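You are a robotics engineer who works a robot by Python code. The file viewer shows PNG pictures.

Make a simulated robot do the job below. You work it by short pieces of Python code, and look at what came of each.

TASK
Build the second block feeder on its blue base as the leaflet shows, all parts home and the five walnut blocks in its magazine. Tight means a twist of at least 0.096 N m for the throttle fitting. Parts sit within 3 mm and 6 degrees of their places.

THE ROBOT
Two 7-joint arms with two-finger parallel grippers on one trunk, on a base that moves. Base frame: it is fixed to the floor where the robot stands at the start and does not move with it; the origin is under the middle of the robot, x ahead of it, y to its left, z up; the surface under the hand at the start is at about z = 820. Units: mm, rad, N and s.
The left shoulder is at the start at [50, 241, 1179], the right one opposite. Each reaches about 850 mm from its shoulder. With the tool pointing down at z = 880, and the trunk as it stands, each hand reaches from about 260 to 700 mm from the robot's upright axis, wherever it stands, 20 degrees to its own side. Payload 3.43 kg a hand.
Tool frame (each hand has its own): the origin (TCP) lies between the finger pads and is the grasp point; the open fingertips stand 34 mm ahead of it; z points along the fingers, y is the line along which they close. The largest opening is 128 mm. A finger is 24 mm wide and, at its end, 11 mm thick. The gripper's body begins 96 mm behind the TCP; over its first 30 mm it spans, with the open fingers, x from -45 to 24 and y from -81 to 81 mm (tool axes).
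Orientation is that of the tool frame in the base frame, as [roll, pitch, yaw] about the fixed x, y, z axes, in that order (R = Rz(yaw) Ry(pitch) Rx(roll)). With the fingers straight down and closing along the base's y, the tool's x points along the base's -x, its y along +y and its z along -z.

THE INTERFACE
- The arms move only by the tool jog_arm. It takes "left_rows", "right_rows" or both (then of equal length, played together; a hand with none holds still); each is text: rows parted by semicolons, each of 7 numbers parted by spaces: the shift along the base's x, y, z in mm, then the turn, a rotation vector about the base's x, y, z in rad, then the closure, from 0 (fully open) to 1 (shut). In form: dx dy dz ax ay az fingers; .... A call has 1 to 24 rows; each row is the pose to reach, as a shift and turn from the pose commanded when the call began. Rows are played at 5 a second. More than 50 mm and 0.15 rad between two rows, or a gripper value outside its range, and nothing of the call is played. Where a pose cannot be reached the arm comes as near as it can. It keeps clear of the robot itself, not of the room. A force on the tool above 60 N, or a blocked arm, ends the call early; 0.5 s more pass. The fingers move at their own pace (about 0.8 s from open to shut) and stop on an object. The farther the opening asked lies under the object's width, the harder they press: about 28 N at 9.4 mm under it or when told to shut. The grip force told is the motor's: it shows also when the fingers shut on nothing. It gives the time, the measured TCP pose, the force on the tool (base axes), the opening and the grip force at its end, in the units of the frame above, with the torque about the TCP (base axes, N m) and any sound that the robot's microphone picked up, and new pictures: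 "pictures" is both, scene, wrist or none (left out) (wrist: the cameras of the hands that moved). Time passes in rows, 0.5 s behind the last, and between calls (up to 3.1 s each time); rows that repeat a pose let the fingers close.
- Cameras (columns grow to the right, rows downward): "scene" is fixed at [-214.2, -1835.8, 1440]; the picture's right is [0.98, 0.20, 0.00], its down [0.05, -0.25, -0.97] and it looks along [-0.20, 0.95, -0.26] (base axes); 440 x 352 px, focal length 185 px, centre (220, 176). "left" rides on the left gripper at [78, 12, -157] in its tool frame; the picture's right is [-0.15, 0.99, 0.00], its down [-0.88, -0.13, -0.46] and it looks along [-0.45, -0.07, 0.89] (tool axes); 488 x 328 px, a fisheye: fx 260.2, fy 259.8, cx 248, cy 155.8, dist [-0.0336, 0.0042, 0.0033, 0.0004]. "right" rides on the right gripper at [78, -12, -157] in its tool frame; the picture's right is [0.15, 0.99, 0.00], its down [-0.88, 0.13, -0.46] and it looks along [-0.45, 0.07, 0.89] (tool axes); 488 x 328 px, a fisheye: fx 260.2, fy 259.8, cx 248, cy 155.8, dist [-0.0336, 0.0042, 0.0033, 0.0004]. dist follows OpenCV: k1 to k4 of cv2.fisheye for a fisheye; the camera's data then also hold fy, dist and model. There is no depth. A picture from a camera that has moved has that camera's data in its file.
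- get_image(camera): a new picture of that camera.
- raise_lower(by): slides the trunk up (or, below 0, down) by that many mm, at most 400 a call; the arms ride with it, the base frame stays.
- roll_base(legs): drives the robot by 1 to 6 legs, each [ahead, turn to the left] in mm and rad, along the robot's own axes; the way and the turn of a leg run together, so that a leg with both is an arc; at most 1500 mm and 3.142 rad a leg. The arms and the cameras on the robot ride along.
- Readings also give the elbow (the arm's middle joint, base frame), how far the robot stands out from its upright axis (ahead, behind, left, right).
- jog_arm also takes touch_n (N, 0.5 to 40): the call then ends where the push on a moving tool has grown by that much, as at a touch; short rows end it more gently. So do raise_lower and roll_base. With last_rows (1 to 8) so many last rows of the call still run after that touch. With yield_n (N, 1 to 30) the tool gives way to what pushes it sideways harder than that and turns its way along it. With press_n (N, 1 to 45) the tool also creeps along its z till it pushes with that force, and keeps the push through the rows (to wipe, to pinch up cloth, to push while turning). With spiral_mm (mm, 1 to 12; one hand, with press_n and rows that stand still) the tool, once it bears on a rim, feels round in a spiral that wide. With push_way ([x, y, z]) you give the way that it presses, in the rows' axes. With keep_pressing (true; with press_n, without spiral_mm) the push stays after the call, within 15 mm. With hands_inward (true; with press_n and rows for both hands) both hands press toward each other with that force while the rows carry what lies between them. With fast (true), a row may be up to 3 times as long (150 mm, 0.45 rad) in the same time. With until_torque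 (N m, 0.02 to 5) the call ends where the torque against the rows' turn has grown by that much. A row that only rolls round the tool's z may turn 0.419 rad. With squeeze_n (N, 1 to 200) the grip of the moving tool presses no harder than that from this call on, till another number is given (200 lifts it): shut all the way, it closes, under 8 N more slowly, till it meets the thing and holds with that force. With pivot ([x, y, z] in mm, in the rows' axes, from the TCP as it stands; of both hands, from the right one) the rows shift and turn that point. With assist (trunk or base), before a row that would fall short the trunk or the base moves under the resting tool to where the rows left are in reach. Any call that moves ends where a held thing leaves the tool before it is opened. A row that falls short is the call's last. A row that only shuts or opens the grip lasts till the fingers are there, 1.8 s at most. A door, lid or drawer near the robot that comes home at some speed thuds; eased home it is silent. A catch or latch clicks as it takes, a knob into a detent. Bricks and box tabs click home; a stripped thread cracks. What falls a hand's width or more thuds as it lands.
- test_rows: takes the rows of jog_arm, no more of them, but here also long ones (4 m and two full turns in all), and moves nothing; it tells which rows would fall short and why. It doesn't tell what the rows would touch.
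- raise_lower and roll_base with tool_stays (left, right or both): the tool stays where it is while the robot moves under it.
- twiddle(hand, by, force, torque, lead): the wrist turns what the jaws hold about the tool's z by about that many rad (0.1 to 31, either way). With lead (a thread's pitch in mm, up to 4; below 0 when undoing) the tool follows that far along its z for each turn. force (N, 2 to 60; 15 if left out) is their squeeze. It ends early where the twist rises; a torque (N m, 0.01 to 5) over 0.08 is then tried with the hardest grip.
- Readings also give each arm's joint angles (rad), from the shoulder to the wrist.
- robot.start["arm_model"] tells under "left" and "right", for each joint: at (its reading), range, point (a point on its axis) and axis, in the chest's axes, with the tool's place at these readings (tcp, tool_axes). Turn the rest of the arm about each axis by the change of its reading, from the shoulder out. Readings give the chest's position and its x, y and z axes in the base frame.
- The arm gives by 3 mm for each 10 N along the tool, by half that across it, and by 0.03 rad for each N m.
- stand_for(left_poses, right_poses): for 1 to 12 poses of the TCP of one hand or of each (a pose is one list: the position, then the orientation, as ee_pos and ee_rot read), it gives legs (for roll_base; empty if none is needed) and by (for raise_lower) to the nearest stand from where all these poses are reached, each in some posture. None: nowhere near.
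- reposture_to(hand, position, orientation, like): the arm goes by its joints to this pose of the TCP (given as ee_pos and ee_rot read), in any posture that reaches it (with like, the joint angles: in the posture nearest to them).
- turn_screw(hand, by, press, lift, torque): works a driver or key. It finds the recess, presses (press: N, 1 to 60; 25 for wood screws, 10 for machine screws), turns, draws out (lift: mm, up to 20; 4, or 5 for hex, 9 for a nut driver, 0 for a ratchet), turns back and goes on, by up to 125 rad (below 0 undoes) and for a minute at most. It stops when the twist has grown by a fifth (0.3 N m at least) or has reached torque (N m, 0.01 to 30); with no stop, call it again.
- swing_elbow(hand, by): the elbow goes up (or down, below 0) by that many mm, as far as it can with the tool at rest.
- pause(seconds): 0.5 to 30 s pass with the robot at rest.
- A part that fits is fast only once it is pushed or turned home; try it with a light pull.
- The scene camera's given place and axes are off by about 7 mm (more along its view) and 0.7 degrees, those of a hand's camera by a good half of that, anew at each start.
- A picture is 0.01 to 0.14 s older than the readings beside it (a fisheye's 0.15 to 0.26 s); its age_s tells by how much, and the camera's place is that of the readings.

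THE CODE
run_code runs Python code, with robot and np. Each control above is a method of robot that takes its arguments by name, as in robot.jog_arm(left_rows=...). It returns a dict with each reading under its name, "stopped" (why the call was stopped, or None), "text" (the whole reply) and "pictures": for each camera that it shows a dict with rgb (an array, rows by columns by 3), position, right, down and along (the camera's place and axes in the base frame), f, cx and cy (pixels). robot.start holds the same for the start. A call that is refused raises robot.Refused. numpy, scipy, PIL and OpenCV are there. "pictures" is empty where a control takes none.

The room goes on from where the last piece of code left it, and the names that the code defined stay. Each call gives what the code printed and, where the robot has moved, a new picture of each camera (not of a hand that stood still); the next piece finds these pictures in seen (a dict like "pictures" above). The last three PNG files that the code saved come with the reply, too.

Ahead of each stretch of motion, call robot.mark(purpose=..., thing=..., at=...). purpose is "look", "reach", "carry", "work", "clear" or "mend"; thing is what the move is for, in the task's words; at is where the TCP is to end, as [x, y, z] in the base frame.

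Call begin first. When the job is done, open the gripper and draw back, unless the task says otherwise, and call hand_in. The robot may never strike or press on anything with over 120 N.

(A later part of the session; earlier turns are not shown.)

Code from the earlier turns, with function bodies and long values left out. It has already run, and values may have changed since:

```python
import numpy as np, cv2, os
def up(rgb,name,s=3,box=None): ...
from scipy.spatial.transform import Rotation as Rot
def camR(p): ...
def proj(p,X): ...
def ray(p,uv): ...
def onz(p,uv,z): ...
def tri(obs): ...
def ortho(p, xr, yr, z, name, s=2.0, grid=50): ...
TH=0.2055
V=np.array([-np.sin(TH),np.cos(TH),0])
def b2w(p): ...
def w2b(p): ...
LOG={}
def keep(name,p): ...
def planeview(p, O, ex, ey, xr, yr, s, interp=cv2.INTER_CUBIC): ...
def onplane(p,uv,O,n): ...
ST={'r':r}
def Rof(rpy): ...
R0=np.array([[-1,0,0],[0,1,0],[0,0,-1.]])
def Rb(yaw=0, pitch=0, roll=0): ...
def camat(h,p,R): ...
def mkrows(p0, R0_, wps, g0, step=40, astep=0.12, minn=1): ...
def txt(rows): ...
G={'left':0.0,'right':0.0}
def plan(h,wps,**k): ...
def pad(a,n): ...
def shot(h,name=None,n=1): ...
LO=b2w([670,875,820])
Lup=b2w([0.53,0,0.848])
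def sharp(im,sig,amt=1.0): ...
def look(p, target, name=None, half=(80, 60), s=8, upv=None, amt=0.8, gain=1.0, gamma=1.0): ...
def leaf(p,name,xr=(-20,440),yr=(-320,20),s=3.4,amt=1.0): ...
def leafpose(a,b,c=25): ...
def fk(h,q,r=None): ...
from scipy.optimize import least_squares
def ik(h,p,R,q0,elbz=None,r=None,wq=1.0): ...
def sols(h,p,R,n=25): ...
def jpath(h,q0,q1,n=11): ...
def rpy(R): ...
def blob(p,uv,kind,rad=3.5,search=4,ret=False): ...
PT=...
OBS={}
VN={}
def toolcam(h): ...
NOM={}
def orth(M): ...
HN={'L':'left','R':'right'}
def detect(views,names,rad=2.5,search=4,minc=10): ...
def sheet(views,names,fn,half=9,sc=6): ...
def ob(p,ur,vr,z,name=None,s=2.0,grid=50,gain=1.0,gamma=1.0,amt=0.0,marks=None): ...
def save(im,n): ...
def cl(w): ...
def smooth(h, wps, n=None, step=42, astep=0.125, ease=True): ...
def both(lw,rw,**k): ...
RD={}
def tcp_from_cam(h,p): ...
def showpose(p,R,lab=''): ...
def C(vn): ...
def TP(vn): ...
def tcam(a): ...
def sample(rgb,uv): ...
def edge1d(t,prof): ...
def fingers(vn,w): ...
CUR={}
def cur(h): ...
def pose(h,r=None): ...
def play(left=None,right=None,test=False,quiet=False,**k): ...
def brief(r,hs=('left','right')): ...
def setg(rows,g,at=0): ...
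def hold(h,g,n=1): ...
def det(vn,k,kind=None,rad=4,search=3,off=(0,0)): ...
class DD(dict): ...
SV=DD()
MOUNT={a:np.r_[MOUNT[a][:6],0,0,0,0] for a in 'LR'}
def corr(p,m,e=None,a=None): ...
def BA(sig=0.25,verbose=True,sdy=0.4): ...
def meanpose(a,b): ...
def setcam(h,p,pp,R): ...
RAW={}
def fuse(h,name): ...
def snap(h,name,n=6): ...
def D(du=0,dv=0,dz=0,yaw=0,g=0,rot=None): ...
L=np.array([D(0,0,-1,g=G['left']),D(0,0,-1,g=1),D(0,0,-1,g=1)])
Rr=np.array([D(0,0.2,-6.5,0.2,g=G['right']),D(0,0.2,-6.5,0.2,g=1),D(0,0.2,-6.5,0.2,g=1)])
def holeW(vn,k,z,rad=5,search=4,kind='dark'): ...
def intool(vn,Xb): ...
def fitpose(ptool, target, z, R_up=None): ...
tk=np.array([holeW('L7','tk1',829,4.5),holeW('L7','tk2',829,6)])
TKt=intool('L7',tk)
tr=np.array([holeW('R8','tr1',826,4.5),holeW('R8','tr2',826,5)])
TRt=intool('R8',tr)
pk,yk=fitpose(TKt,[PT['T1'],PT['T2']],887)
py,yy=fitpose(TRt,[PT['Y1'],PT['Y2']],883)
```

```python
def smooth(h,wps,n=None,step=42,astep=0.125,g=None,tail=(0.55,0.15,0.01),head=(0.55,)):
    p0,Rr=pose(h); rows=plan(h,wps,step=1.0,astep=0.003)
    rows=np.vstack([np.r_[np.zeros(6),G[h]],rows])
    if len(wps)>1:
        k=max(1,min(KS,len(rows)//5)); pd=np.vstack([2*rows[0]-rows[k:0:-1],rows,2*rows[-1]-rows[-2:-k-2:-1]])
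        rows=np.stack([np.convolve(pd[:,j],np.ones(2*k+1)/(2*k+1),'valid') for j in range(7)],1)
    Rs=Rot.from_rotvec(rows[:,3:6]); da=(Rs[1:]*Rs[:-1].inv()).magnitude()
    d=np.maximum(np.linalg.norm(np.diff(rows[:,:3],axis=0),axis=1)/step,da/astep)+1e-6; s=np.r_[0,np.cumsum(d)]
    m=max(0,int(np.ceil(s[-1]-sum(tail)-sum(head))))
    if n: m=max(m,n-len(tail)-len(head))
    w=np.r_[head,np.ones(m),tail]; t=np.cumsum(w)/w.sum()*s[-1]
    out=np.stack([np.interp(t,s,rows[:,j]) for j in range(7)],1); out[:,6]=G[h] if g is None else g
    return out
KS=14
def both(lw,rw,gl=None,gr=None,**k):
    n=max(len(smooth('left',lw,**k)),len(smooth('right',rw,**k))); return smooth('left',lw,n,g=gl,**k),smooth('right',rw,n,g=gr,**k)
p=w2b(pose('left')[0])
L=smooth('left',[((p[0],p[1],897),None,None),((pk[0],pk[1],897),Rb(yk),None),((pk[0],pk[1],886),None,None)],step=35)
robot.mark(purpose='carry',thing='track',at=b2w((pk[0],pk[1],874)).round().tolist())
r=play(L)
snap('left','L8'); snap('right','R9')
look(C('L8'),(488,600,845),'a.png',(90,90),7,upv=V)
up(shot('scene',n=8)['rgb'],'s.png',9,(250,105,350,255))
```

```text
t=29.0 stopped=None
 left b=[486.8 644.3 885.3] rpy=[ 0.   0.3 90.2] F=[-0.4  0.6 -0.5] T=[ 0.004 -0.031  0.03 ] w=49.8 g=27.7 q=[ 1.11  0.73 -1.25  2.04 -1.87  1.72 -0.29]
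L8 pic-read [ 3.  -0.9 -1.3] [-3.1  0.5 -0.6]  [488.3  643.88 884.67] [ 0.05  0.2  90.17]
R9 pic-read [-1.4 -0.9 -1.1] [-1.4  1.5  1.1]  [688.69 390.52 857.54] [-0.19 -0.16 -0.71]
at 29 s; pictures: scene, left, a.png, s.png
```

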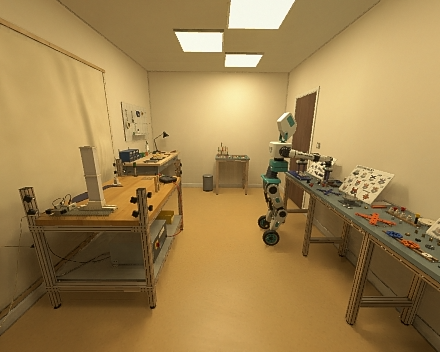

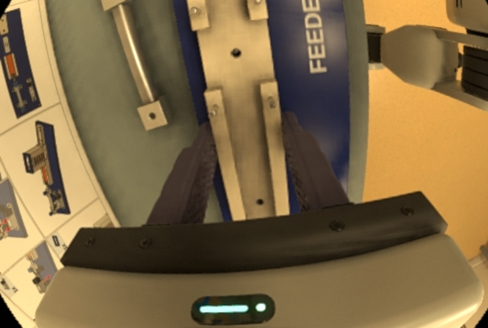

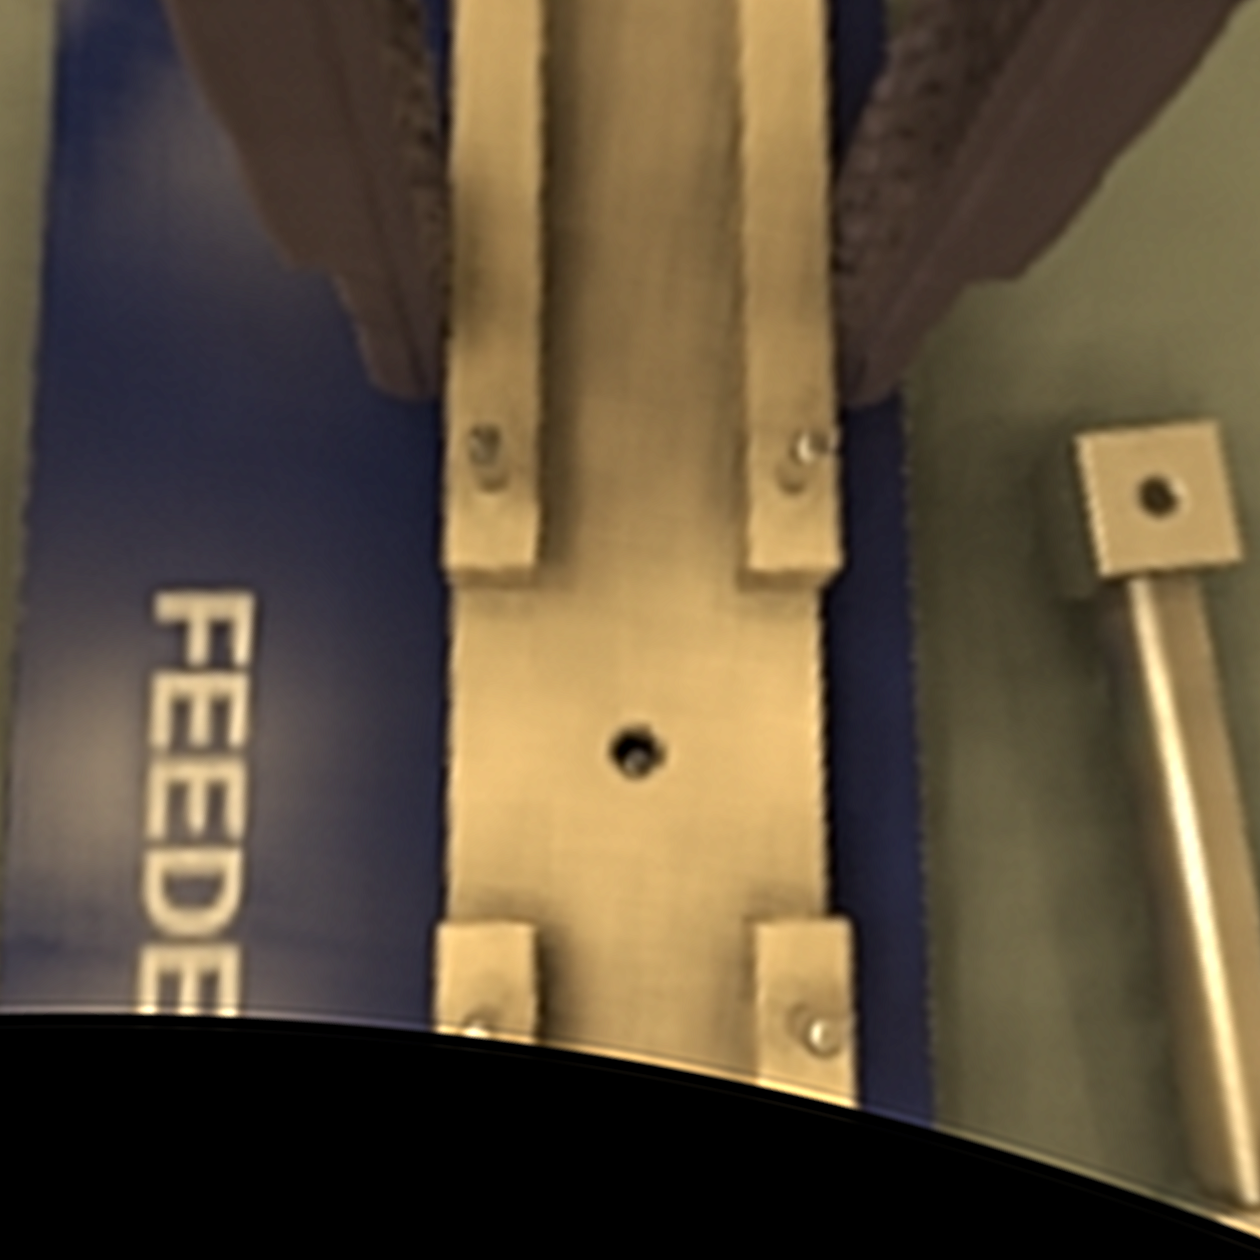

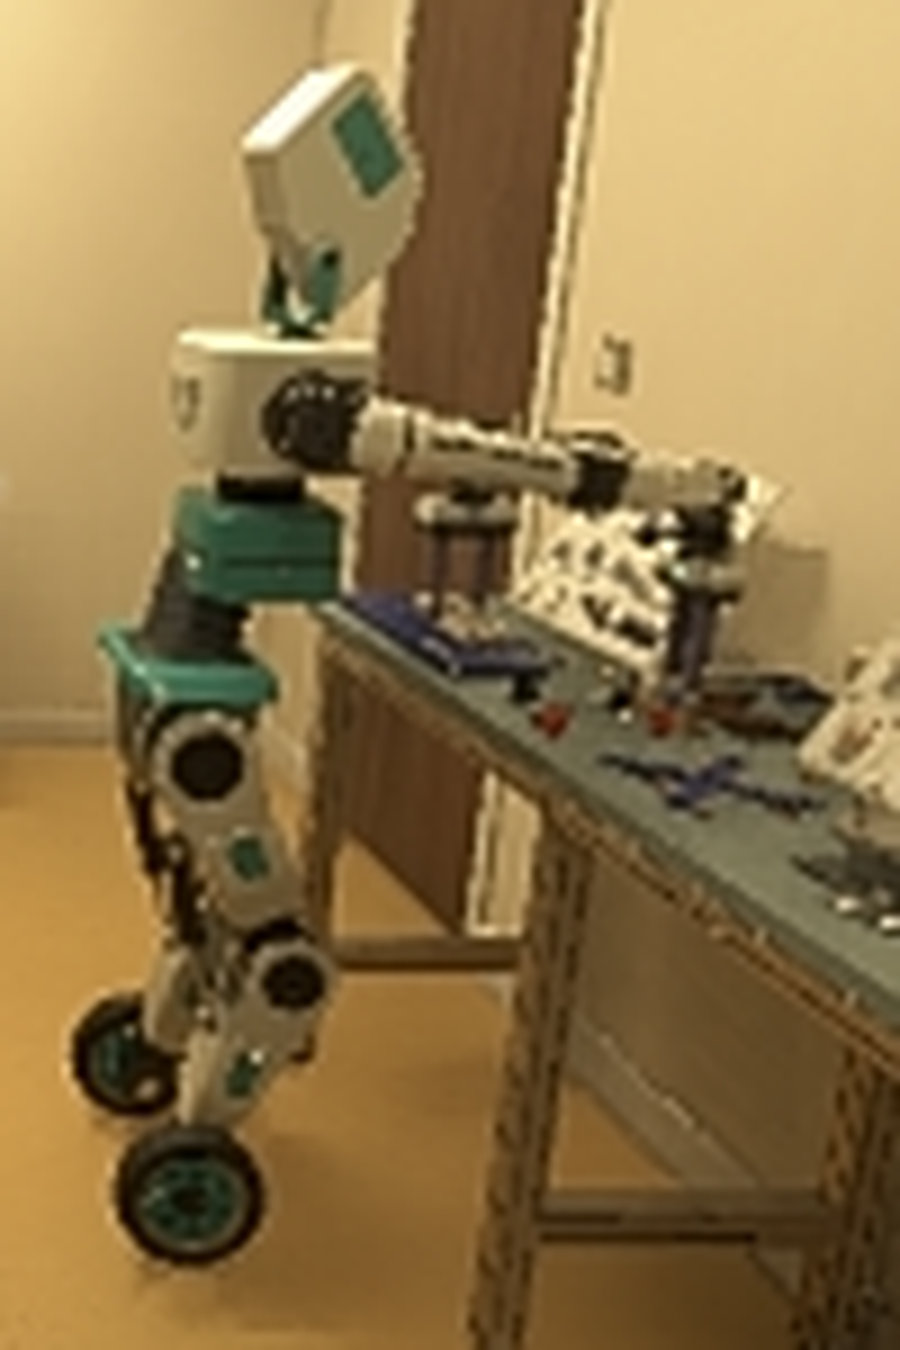

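```python
def line_edge(vn,A,Bp,n=12,half=4,dirn=None):
    # edge between bench points A and Bp (same z); returns found points
    c=C(vn); A=np.array(A,float);Bp=np.array(Bp,float); d=(Bp-A)/np.linalg.norm(Bp-A); nn=np.array([d[1],-d[0],0]) if dirn is None else np.array(dirn,float); t=np.arange(-half,half+.01,0.1); out=[]
    for s in np.linspace(0,1,n):
        P0=A+(Bp-A)*s; prof=np.mean([sample(LOG[vn]['rgb'],proj(c,b2w(P0+d*o+t[:,None]*nn))) for o in (-1,0,1)],0); e,cn=edge1d(t,prof); out.append(P0+e*nn)
    return np.array(out)
def fitline(P,ax=1):
    P=P[np.isfinite(P).all(1)]; o=1-ax
    for i in range(3):
        k=np.polyfit(P[:,ax],P[:,o],1); rs=P[:,o]-np.polyval(k,P[:,ax]); m=abs(rs)<max(0.25,2.5*np.median(abs(rs))); P=P[m]
    return k,rs[m].std(),len(P)
det('L8','cp1',rad=5,search=4)
print('cp1 resid',OBS[('L8','cp1')]-proj(C('L8'),b2w(PT['cp1']))[0], w2b(onz(C('L8'),OBS[('L8','cp1')],PT['cp1'][2])[0])-PT['cp1'])
for vn,a,b in (('L7',690,745),('L4',660,800),('L8',560,620)):
    k,s,n=fitline(line_edge(vn,(532,a,833),(532,b,833))); print(vn,'far edge',np.polyval(k,[a,b,600,700]).round(2),np.degrees(k[0]).round(2),s.round(2),n)
for vn,a,b in (('L7',690,800),('L4',660,850),('L8',560,700)):
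    k,s,n=fitline(line_edge(vn,(397,a,833),(397,b,833))); print(vn,'near edge',np.polyval(k,[a,b,600,700]).round(2),np.degrees(k[0]).round(2),s.round(2),n)
p,R=TP('L8'); print(w2b(p+TKt@R.T).round(1),PT['T1'].round(1),PT['T2'].round(1))
for k,hk in (('tk1',0),('tk2',1)):
    uv=blob(LOG['L8'],proj(C('L8'),p+R@TKt[hk])[0],'dark',rad=6,search=3); print(k,'in-hand drift px',(uv-proj(tcam('L'),TKt[hk])[0]).round(2))
ob('L8',(478,498),(570,590),841,'a.png',s=40,grid=5,gamma=0.6,marks=[PT['T2'],w2b(p+R@TKt[1])])
```

```text
cp1 resid [-0.67866893 -0.66646845] [ 0.46002152 -0.70566187  0.        ]
L7 far edge [529.83 529.78 529.9  529.82] -0.05 0.07 12
L4 far edge [529.01 532.16 527.65 529.91] 1.29 0.74 12
L8 far edge [532.65 531.7  532.01 530.43] -0.91 0.1 12
L7 near edge [394.72 395.53 394.06 394.8 ] 0.42 0.7 12
L4 near edge [394.28 394.54 394.2  394.33] 0.08 0.17 10
L8 near edge [398.8  396.77 398.22 396.77] -0.83 0.09 8
[[487.6 714.3 852.5]
 [488.3 581.9 851.9]] [487.1 713.7 841.5] [488.4 580.7 841.5]
tk1 in-hand drift px [0.02 0.05]
tk2 in-hand drift px [0.03 0.52]
at 29 s; pictures: a.png
```

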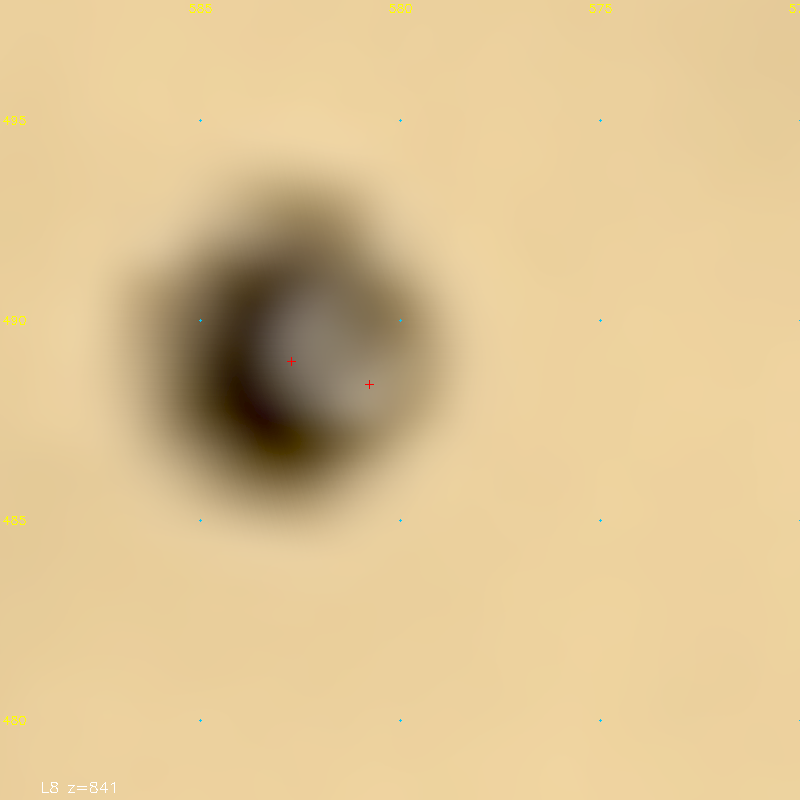

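```python
g=G['left']
L=np.array([D(-0.3,-0.7,-1,0.35,g),D(-0.3,-0.7,-4,0.35,g),D(-0.3,-0.7,-8,0.35,g),D(-0.3,-0.7,-12,0.35,g),D(-0.3,-0.7,-16,0.35,g)])
r=play(L,touch_n=10)
snap('left','L9')
```

```text
t=30.6 stopped=stopped in row 5 (left hand): the force on the tool changed by as much as was asked; the commanded pose now lies on the row's line, as far along as the tool got
 left b=[488.1 643.2 877.7] rpy=[-0.   0.2 90.5] F=[ 3.3  1.3 -2.4] T=[ 0.259  0.069 -0.07 ] w=49.8 g=28.5 q=[ 1.1   0.73 -1.26  2.04 -1.89  1.71 -0.29]
  > heard: snap
  > stopped in row 5 (left hand): the force on the tool changed by as much as was asked; the commanded pose now lies on the row's line, as far along as the tool got
L9 pic-read [ 0.1  0.7 -1.1] [-2.3  1.2  0.1]  [488.16 643.59 877.16] [ 0.    0.16 90.48]
at 31 s; pictures: scene, left
```

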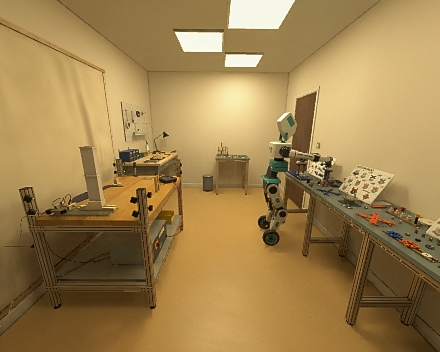

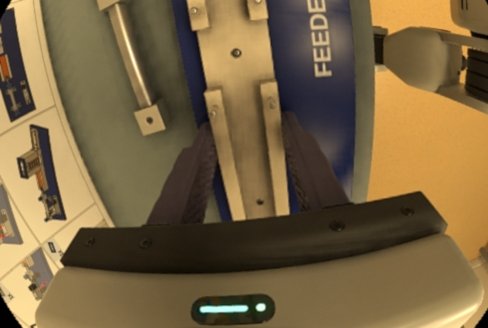

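```python
robot.mark(purpose='work',thing='track',at=b2w((488.2,643.5,877)).round().tolist())
r=play(np.array([D(0,0,-3,0,g),D(0,0,-5.5,0,g),D(0,0,-5.5,0,g)]))
r=play(np.array([D(0,0,5,0,g),D(0,0,8,0,g),D(0,0,8,0,g)]))
```

```text
t=31.3 stopped=None
 left b=[488.1 643.2 877.7] rpy=[-0.   0.2 90.5] F=[ 0.1  3.3 12. ] T=[ 0.202 -0.062 -0.21 ] w=49.8 g=28.3 q=[ 1.1   0.73 -1.26  2.03 -1.89  1.71 -0.3 ]
t=32.0 stopped=None
 left b=[488.1 643.2 877.7] rpy=[-0.   0.2 90.5] F=[ 3.   0.3 -7. ] T=[-0.123  0.046 -0.11 ] w=49.8 g=28.2 q=[ 1.1   0.73 -1.26  2.04 -1.89  1.71 -0.29]
at 32 s; pictures: scene
```

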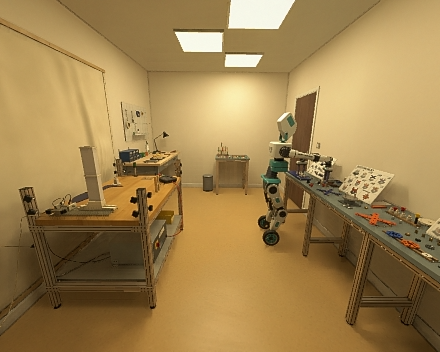

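```python
def fake(u,v,hd,z=1178):
    a=TH+np.radians(hd); return {'chest position':b2w([u,v,z]),'chest axes':[[np.cos(a),np.sin(a),0],[-np.sin(a),np.cos(a),0],[0,0,1]]}
QR=np.array([1.5,.3,-1.5,1.6,-1.5,1.5,-2.5]); QL=np.array([1.2,.7,-1.2,1.8,-1.7,1.6,-1.0])
def chk(h,p,R,st,q0=None,ez=1150):
    q,e,a,el=ik(h,b2w(p),R,(QR if h=='right' else QL) if q0 is None else np.array(q0),elbz=ez,r=fake(*st),wq=0.03); print(h,st,p,q.round(2),'err %.1f %.3f'%(e,a),'elb',el.round())
for st in ((94,496,10),(94,496,15),(130,496,8),(170,496,-2),(150,500,6),(94,496,-2,1050),(94,496,-2,1225)):
    chk('right',(489,485,873),Rb(90.1),st)
print(w2b(onplane(LOG['S2'],[[288.3,171.5],[281,182],[287,213]],b2w([0,496-130,0]),V)).round())
save(np.hstack([ob(v,(405,490),(280,365),z,s=6,grid=10,gain=2.5,gamma=0.8,amt=0.8) for v,z in (('R2',826),('R1',826),('R0',826))]),'a.png')
save(np.hstack([look(C(v),(447,322,835),None,(42,42),6,gain=2.5,gamma=0.8) for v in ('R2','R1','R0')]),'b.png')
save(np.hstack([look(C(v),(762,185,835),None,(42,42),6,gain=2.5,gamma=0.8) for v in ('R3','R8','L2')]),'c.png')
```

```text
right (94, 496, 10) (489, 485, 873) [ 1.71  0.44 -1.96  1.96 -1.61  1.23 -3.  ] err 3.8 0.041 elb [ 487.  204. 1211.]
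right (94, 496, 15) (489, 485, 873) [ 1.62  0.59 -1.86  2.02 -1.66  1.32 -3.  ] err 1.0 0.011 elb [ 505.  196. 1186.]
right (130, 496, 8) (489, 485, 873) [ 1.48  0.45 -1.71  2.01 -1.72  1.44 -3.  ] err 0.0 0.000 elb [ 513.  188. 1150.]
right (170, 496, -2) (489, 485, 873) [ 1.49  0.24 -1.73  1.98 -1.71  1.44 -2.99] err 0.0 0.000 elb [ 514.  188. 1150.]
right (150, 500, 6) (489, 485, 873) [ 1.48  0.42 -1.72  2.05 -1.73  1.44 -2.96] err 0.0 0.000 elb [ 525.  189. 1150.]
right (94, 496, -2, 1050) (489, 485, 873) [ 1.63  0.22 -1.45  1.84 -1.56  1.7  -3.  ] err 17.2 0.153 elb [ 440.  193. 1072.]
right (94, 496, -2, 1225) (489, 485, 873) [ 1.76  0.08 -2.16  1.79 -1.6   0.97 -3.  ] err 9.5 0.112 elb [ 442.  236. 1274.]
[[219. 366. 930.]
 [144. 366. 801.]
 [253. 366. 397.]]
at 32 s; pictures: a.png, b.png, c.png
```

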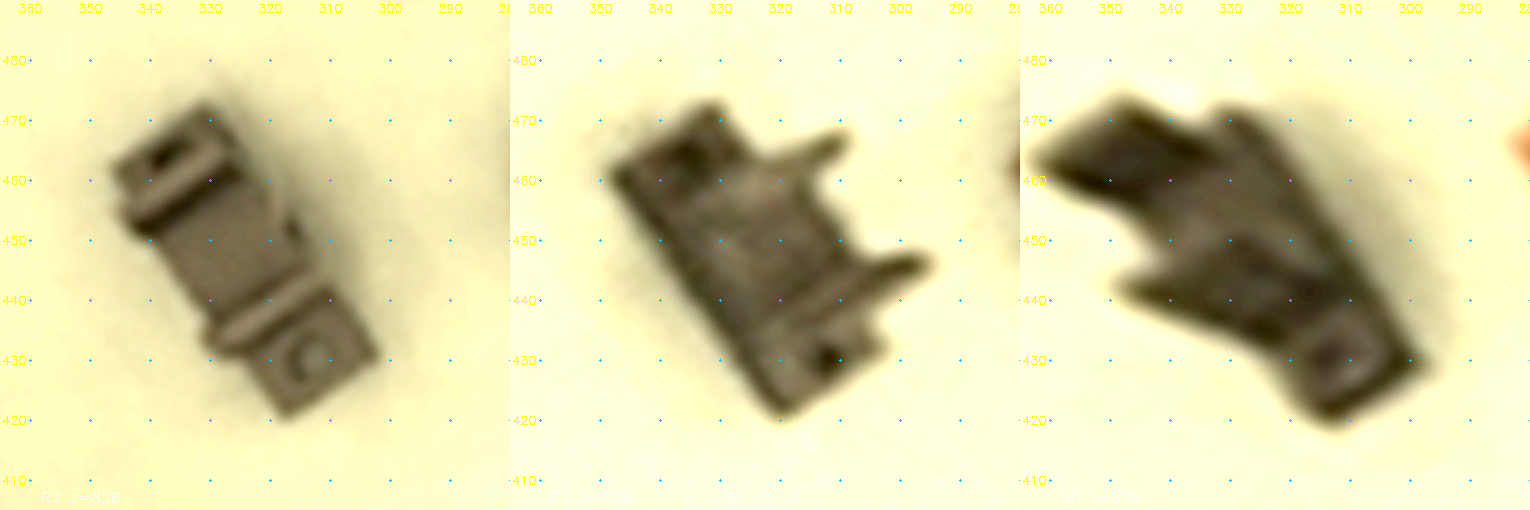

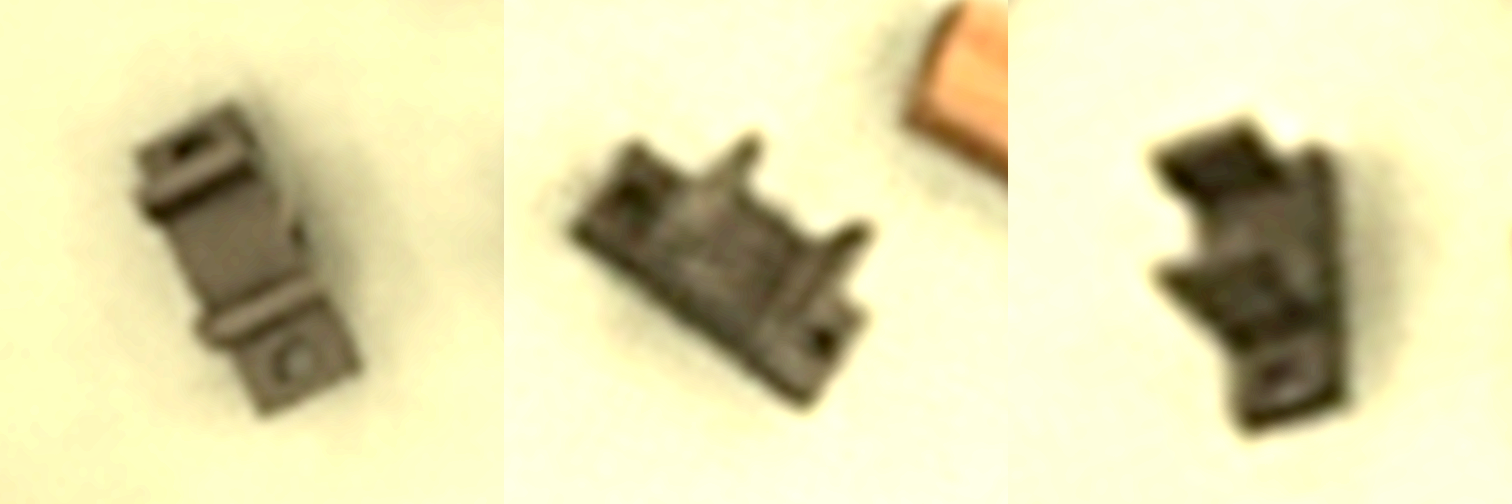

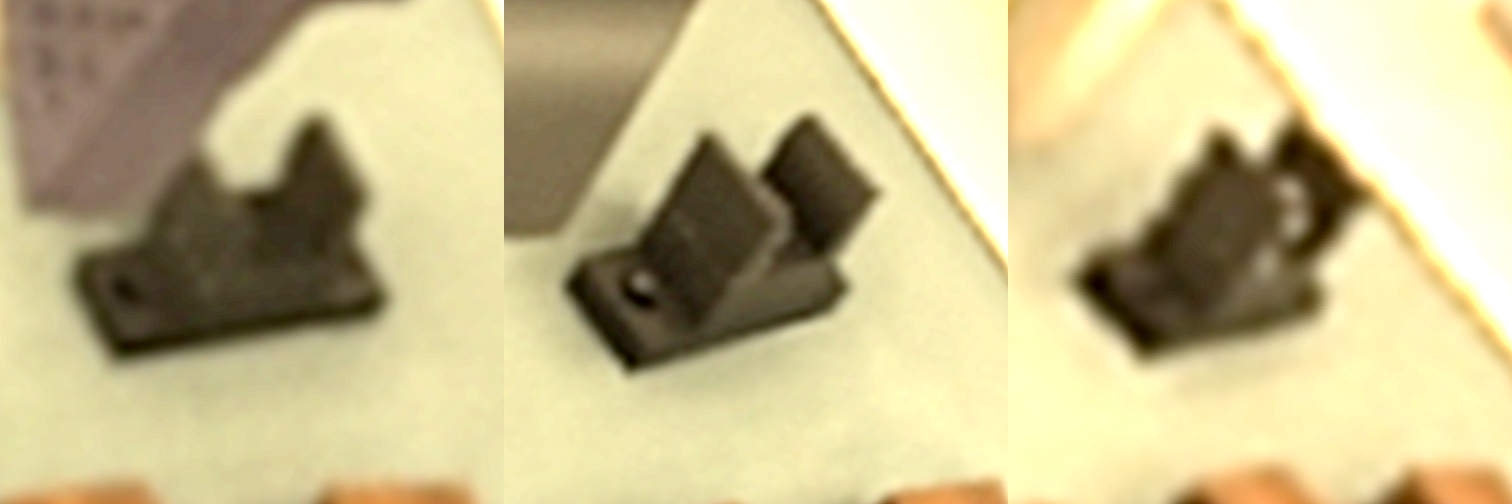

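```python
def leaf(vn,name,xr,yr,s=8,amt=1.2,gamma=0.8):
    p=C(vn); im=planeview(p,LO,-V,-Lup,xr,yr,s,cv2.INTER_LANCZOS4)
    Dd=np.linalg.norm(p['position']-(LO-V*np.mean(xr)-Lup*np.mean(yr)))
    im=np.clip(255*(im/255.)**gamma,0,255).astype(np.uint8); im=sharp(im,s*Dd/260,amt)
    if name: save(im,name)
    return im
save(np.vstack([leaf('R7',None,(275,425),(-70,-15),10),leaf('R5',None,(275,425),(-70,-15),10)]),'a.png')
save(np.vstack([leaf('L4',None,(0,290),(-100,0),5.3),leaf('L4',None,(0,290),(-190,-90),5.3)]),'b.png')
save(leaf('L6',None,(0,290),(-130,0),5.3),'c.png')
```

```text
at 32 s; pictures: a.png, b.png, c.png
```

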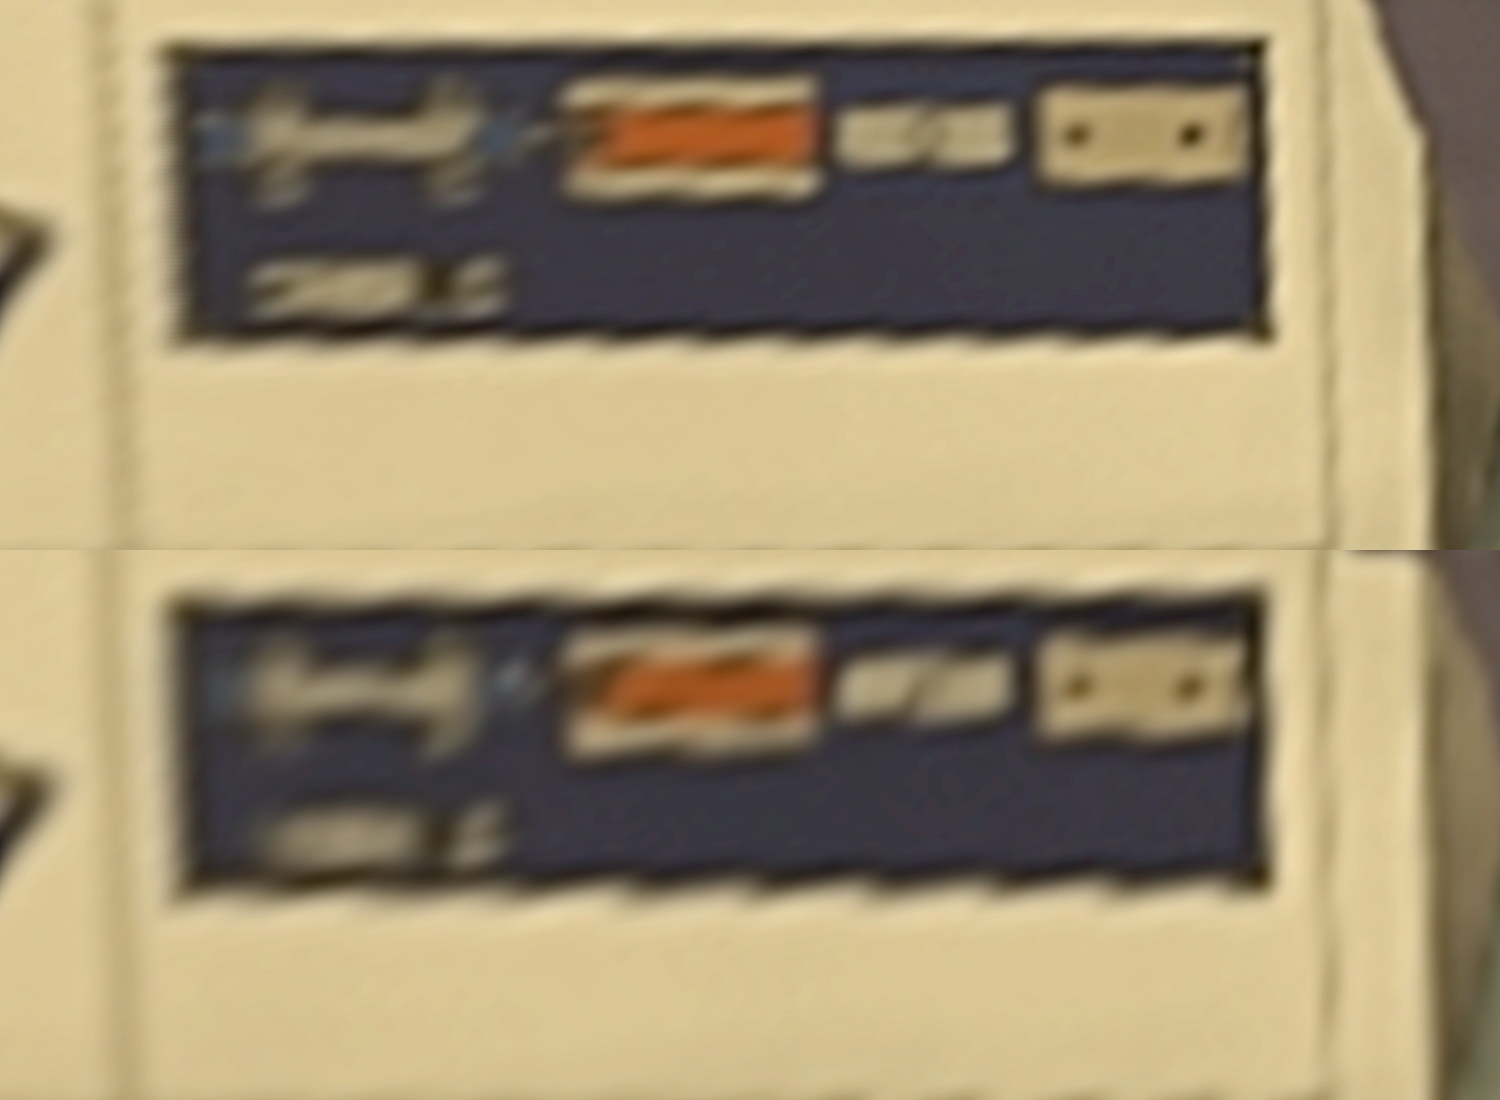

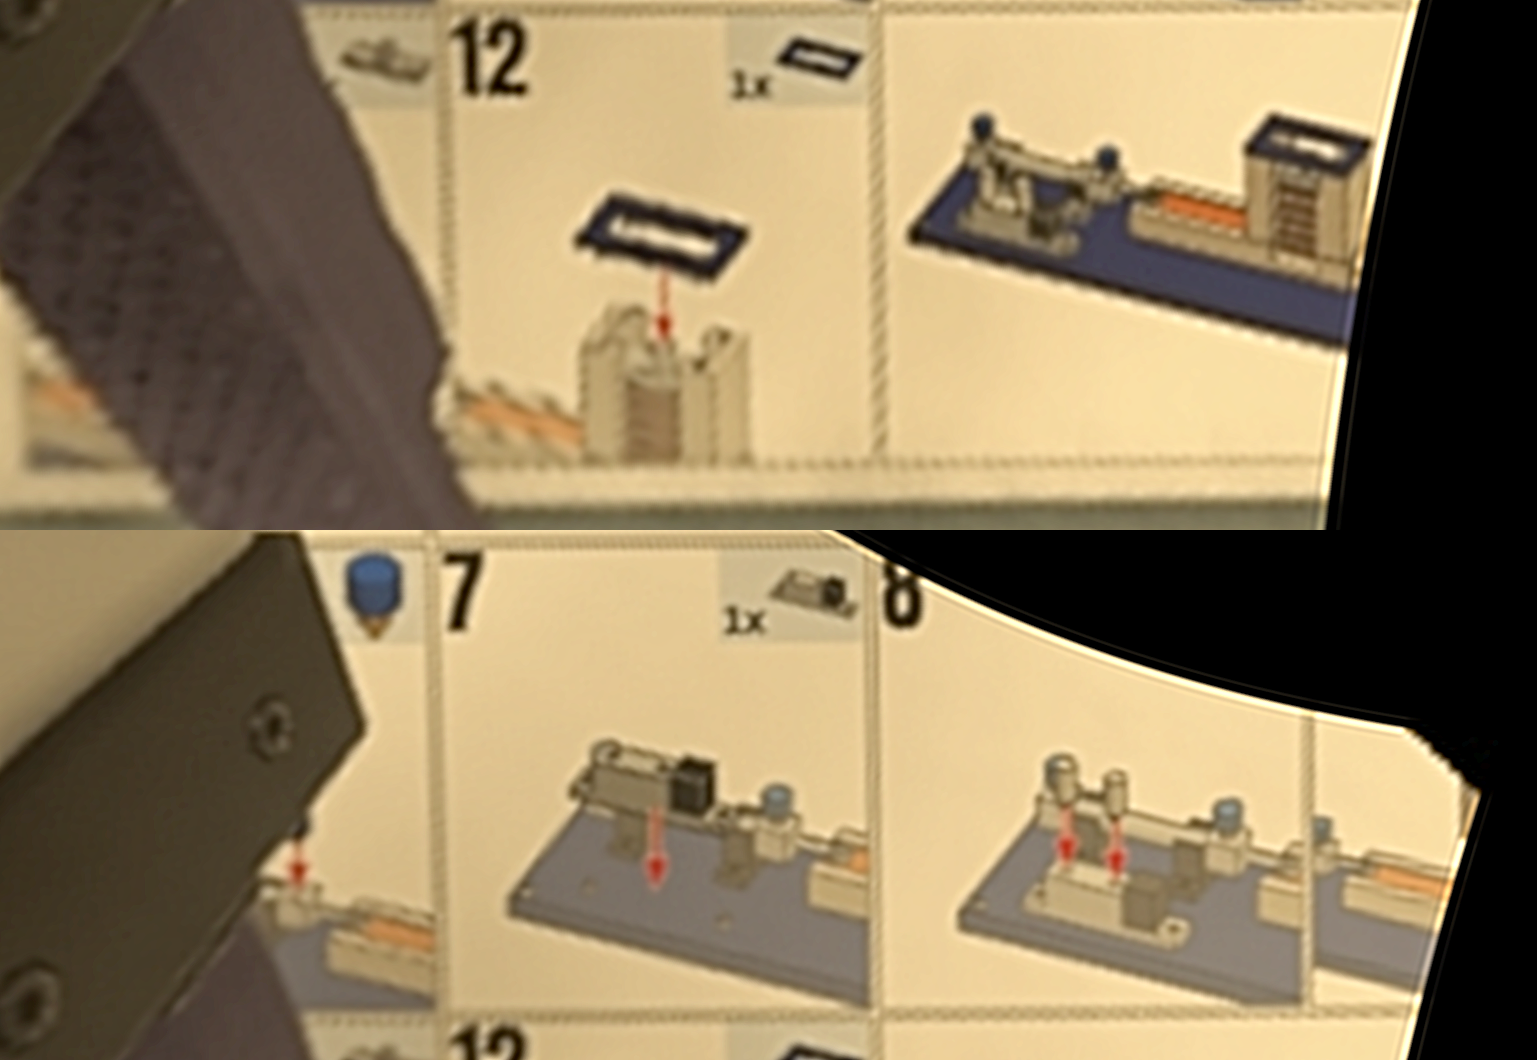

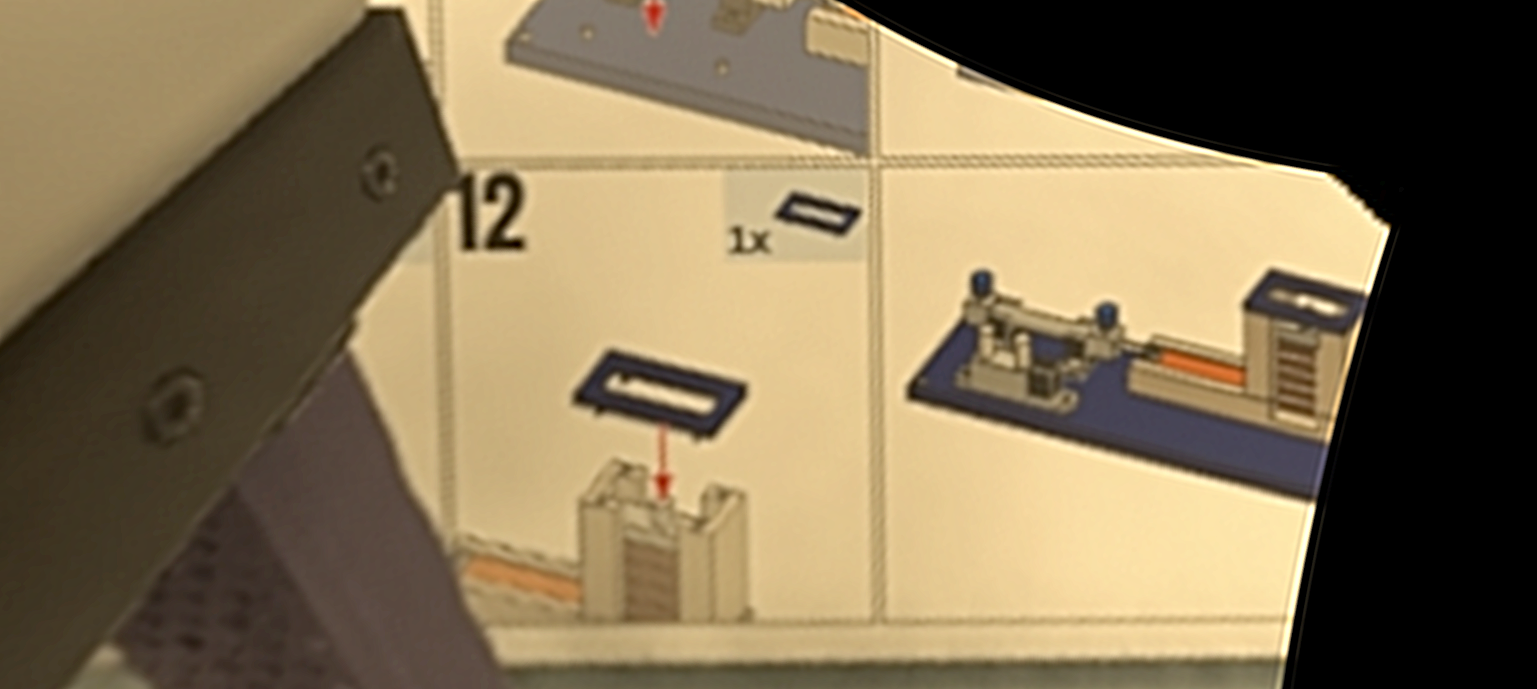

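```python
robot.mark(purpose='clear',thing='track',at=b2w((440,720,960)).round().tolist())
r=play(np.array([D(0,0,-2.5,0,cl(74)),D(0,0,-2.5,0,cl(74))]))
pl=w2b(pose('left')[0]); pr=w2b(pose('right')[0])
L,Rr=both([((pl[0],pl[1],935),None,None),((420,760,965),Rb(45),None)],[((pr[0],pr[1],905),None,None),((560,420,905),Rb(12),None),((386,468,905),Rb(90),None)])
t=play(L,Rr,test=True)
if 'every row' in t['text']:
    robot.mark(purpose='carry',thing='tray',at=b2w((489,485,873)).round().tolist())
    r=play(L,Rr)
    r=robot.roll_base(legs=[[105,0.03]]); ST['r']=r; CUR.clear(); brief(r); print(w2b(r['robot x, y, heading'][:2]+[0]),np.degrees(r['robot x, y, heading'][2]-TH))
    snap('right','R10'); snap('left','L10')
```

```text
t=32.9 stopped=None
 left b=[484.2 641.8 877.4] rpy=[-0.   0.2 90.5] F=[-0.7 -0.1  0.5] T=[ 0.01  -0.002  0.01 ] w=73.6 g=0.1 q=[ 1.1   0.73 -1.27  2.04 -1.89  1.71 -0.29]
18 rows: every row is in reach
t=37.1 stopped=None
 left b=[416.9 758.3 965.5] rpy=[-0.1 -0.1 45.2] F=[ 1.  -0.4 -0.4] T=[-0.041 -0.002  0.01 ] w=73.6 g=0.2 q=[ 1.22  1.24 -1.12  2.37 -1.56  1.73 -1.2 ]
 right b=[386.6 468.4 906.2] rpy=[ 0.1  0.2 90.2] F=[ 0.2 -0.5 -1.1] T=[-0.002 -0.01  -0.03 ] w=39.6 g=28.0 q=[ 1.45  0.3  -1.62  2.12 -1.71  1.56 -2.93]
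t=38.5 stopped=None
 left b=[515.3 766.  965.5] rpy=[-0.1 -0.1 47. ] F=[-0.6  0.5  0.1] T=[ 0.006 -0.022  0.   ] w=73.6 g=0.1 q=[ 1.23  1.24 -1.12  2.37 -1.56  1.73 -1.2 ]
 right b=[491.4 475.  904.1] rpy=[ 0.1  0.2 91.9] F=[-0.  -0.5 -1.3] T=[ 0.013 -0.033 -0.01 ] w=39.6 g=27.5 q=[ 1.45  0.3  -1.62  2.12 -1.71  1.56 -2.93]
[201.024322  495.9141377   0.       ] -0.4870141258611986
R10 pic-read [-0.9 -0.9  0.7] [-1.6 -0.7 -1.8]  [490.92 474.57 904.46] [ 0.13  0.18 91.8 ]
L10 pic-read [ 1.6 -0.8 -1.1] [0.4 1.  1.3]  [516.14 765.54 964.96] [-0.12 -0.07 47.02]
at 39 s; pictures: scene, right, left
```

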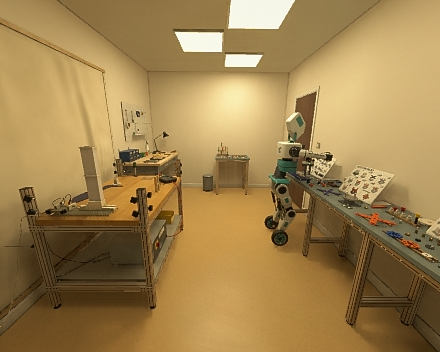

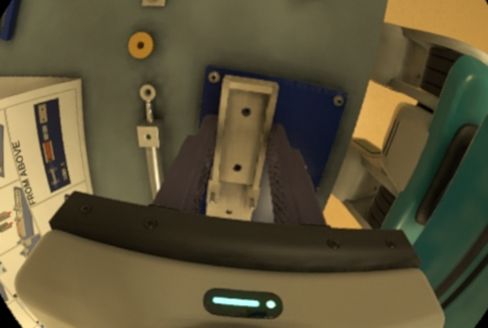

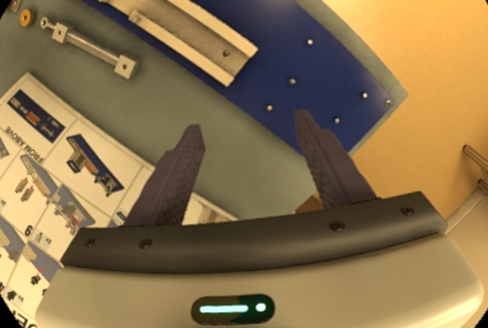

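```python
def cur(h):
    p=robot.get_image(camera=h)['pictures'][h]; CUR[h]=meanpose(tcp_from_cam(h,p),pose(h,ST['r'])); return CUR[h]
for k in ('nut','eye','cp2'): det('R10',k,rad=4.5,search=4)
for k in ('S3','S4'): det('R10',k,rad=7,search=3)
for k in ('A1','A2','B1','B2','V1','V2'): det('L10',k,'bright',rad=3.5,search=3)
for k in ('nut','eye','cp2','cp1'): det('L10',k,rad=3,search=3)
sheet(['R10','L10'],['nut','eye','cp2','cp1','S3','S4','A1','A2','B1','B2','V1','V2'],'a.png',half=10,sc=6)
OBS.pop(('L8','cp1'),None)
BA(verbose=['R10','L10','Y1','Y2','A1','A2','B1','B2','S3','S4'])
showpose(*TP('R10'))
p,R=TP('R10')
for hk in (0,1):
    uv=blob(LOG['R10'],proj(C('R10'),p+R@TRt[hk])[0],'dark',rad=5,search=3); print('in-hand drift px',(uv-proj(tcam('R'),TRt[hk])[0]).round(2))
```

```text
cost 152.8 hw,dy [11.48  0.85]
mount L [-0.1  1.9  0.3 -5.5 -2.1 -2.1 -0.  -0.  -0.  -0.2] +- [0.4 0.4 0.8 2.3 2.2 1.1 0.  0.  0.5 0.4] fr 0.29
mount R [ 5.3  1.1 -3.5 -0.6 -0.9 -0.2  0.   0.   0.1 -0.3] +- [0.4 0.5 0.7 2.3 2.3 1.2 0.  0.  0.5 0.4] fr 0.13
L10 10 rms 0.77 [-1.1  0.1  0.3  0.1  1.4 -1.7] [('A1', [-1.8, -2.8])]
R10 5 rms 0.21 [ 0.   0.4  0.9  0.1 -0.1 -0.8] []
A1 [506.3 862.6 841.4] [0.5 0.6 0.8] 4
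A2 [466.2 862.  841.3] [0.4 0.5 0.8] 4
B1 [506.9 789.4 841.4] [0.3 0.4 0.8] 6
B2 [466.7 789.1 841.3] [0.4 0.4 0.8] 7
Y1 [488.7 514.8 841.3] [0.4 0.4 0.8] 5
Y2 [489.1 464.7 841.2] [0.4 0.4 0.8] 5
S3 [523.7 439.8 835.5] [0.4 0.4 1.2] 3
S4 [405.5 439.4 834.3] [0.4 0.4 0.9] 5
 [491.03 474.97 905.38] [ 0.12  0.19 91.75]
in-hand drift px [-0.7   0.89]
in-hand drift px [-0.08  1.1 ]
at 39 s; pictures: a.png
```

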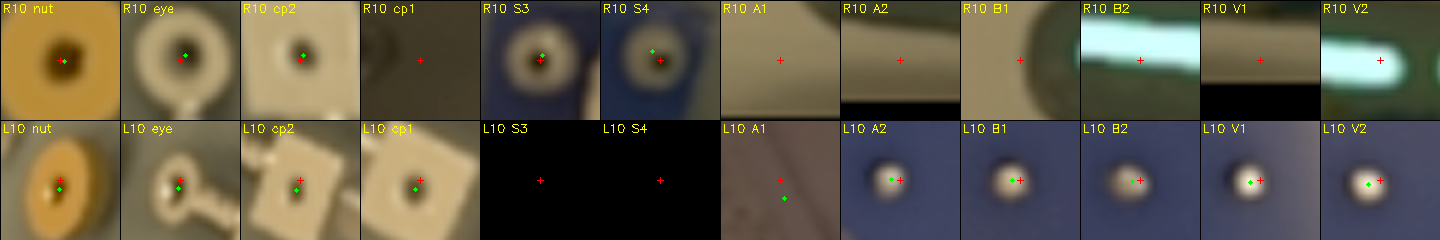

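```python
OBS.pop(('L10','A1'),None)
def goto(h,p0R0,p,R,g=None):
    p0,Rr=p0R0; return np.r_[b2w(p)-p0,Rot.from_matrix(R@Rr.T).as_rotvec(),G[h] if g is None else g]
TRt2=TRt+[-0.4,0,0]; TRt2[:,1]=0
py,yy=fitpose(TRt2,[PT['Y1'],PT['Y2']],883); yy=90.45; print(py,yy)
P0=TP('R10')
rows=np.array([goto('right',P0,(py[0],py[1]-5,895),Rb(yy)),goto('right',P0,(py[0],py[1]-2,884),Rb(yy)),goto('right',P0,(py[0],py[1],882),Rb(yy)),goto('right',P0,(py[0],py[1],881.8),Rb(yy)),goto('right',P0,(py[0],py[1],881.8),Rb(yy))])
r=play(None,rows)
snap('right','R11')
for k in ('nut','eye','cp2'): det('R11',k,rad=4.5,search=4)
for k in ('S3','S4'): det('R11',k,rad=7,search=3)
def locate(vn,show=True):
    # pose of one view from known points
    ks=[k for v,k in OBS if v==vn]; uv=np.array([OBS[(vn,k)] for k in ks]); X=b2w([PT[k] for k in ks]); s_=SV.get(vn)
    f=lambda e: np.r_[((proj(corr(LOG[vn],MOUNT[vn[0]],e,vn[0]),X)-uv)/0.3).ravel(),e/s_]
    s=least_squares(f,np.zeros(6),x_scale=s_,loss='soft_l1'); VN[vn]=s.x
    rs=proj(C(vn),X)-uv
    if show: print(vn,'corr',w2b(s.x[:3]).round(1),(w2b(s.x[3:])*1e3).round(1),{k:x.round(1).tolist() for k,x in zip(ks,rs)}); showpose(*TP(vn),'  true')
    CUR[HN[vn[0]]]=TP(vn)
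_BA_sv=np.array([.8,.8,.8,.0015,.0015,.0015])
locate('R11')
look(C('R11'),(489,490,845),'a.png',(70,70),8,upv=V,gamma=0.8)
```

```text
[488.91839228 484.25849229 883.        ] 90.45
t=39.7 stopped=None
 right b=[489.2 483.  883.1] rpy=[ 0.1  0.2 90.9] F=[-0.3  0.2 -0.5] T=[ 0.029 -0.006  0.03 ] w=39.6 g=28.3 q=[ 1.41  0.27 -1.66  2.09 -1.77  1.53 -2.9 ]
R11 pic-read [ 0.4  0.  -1.9] [-1.1 -0.7 -1.2]  [489.36 483.05 882.13] [ 0.13  0.2  90.84]
R11 corr [ 0.9  0.8 -0.2] [ 0.  -0.1 -1.1] {'nut': [-0.0, -0.1], 'eye': [-0.2, 0.3], 'cp2': [0.1, -0.2], 'S3': [0.2, -0.3], 'S4': [-0.2, 0.9]}
  true [490.22 483.88 881.9 ] [ 0.12  0.2  90.78]
at 40 s; pictures: scene, right, a.png
```

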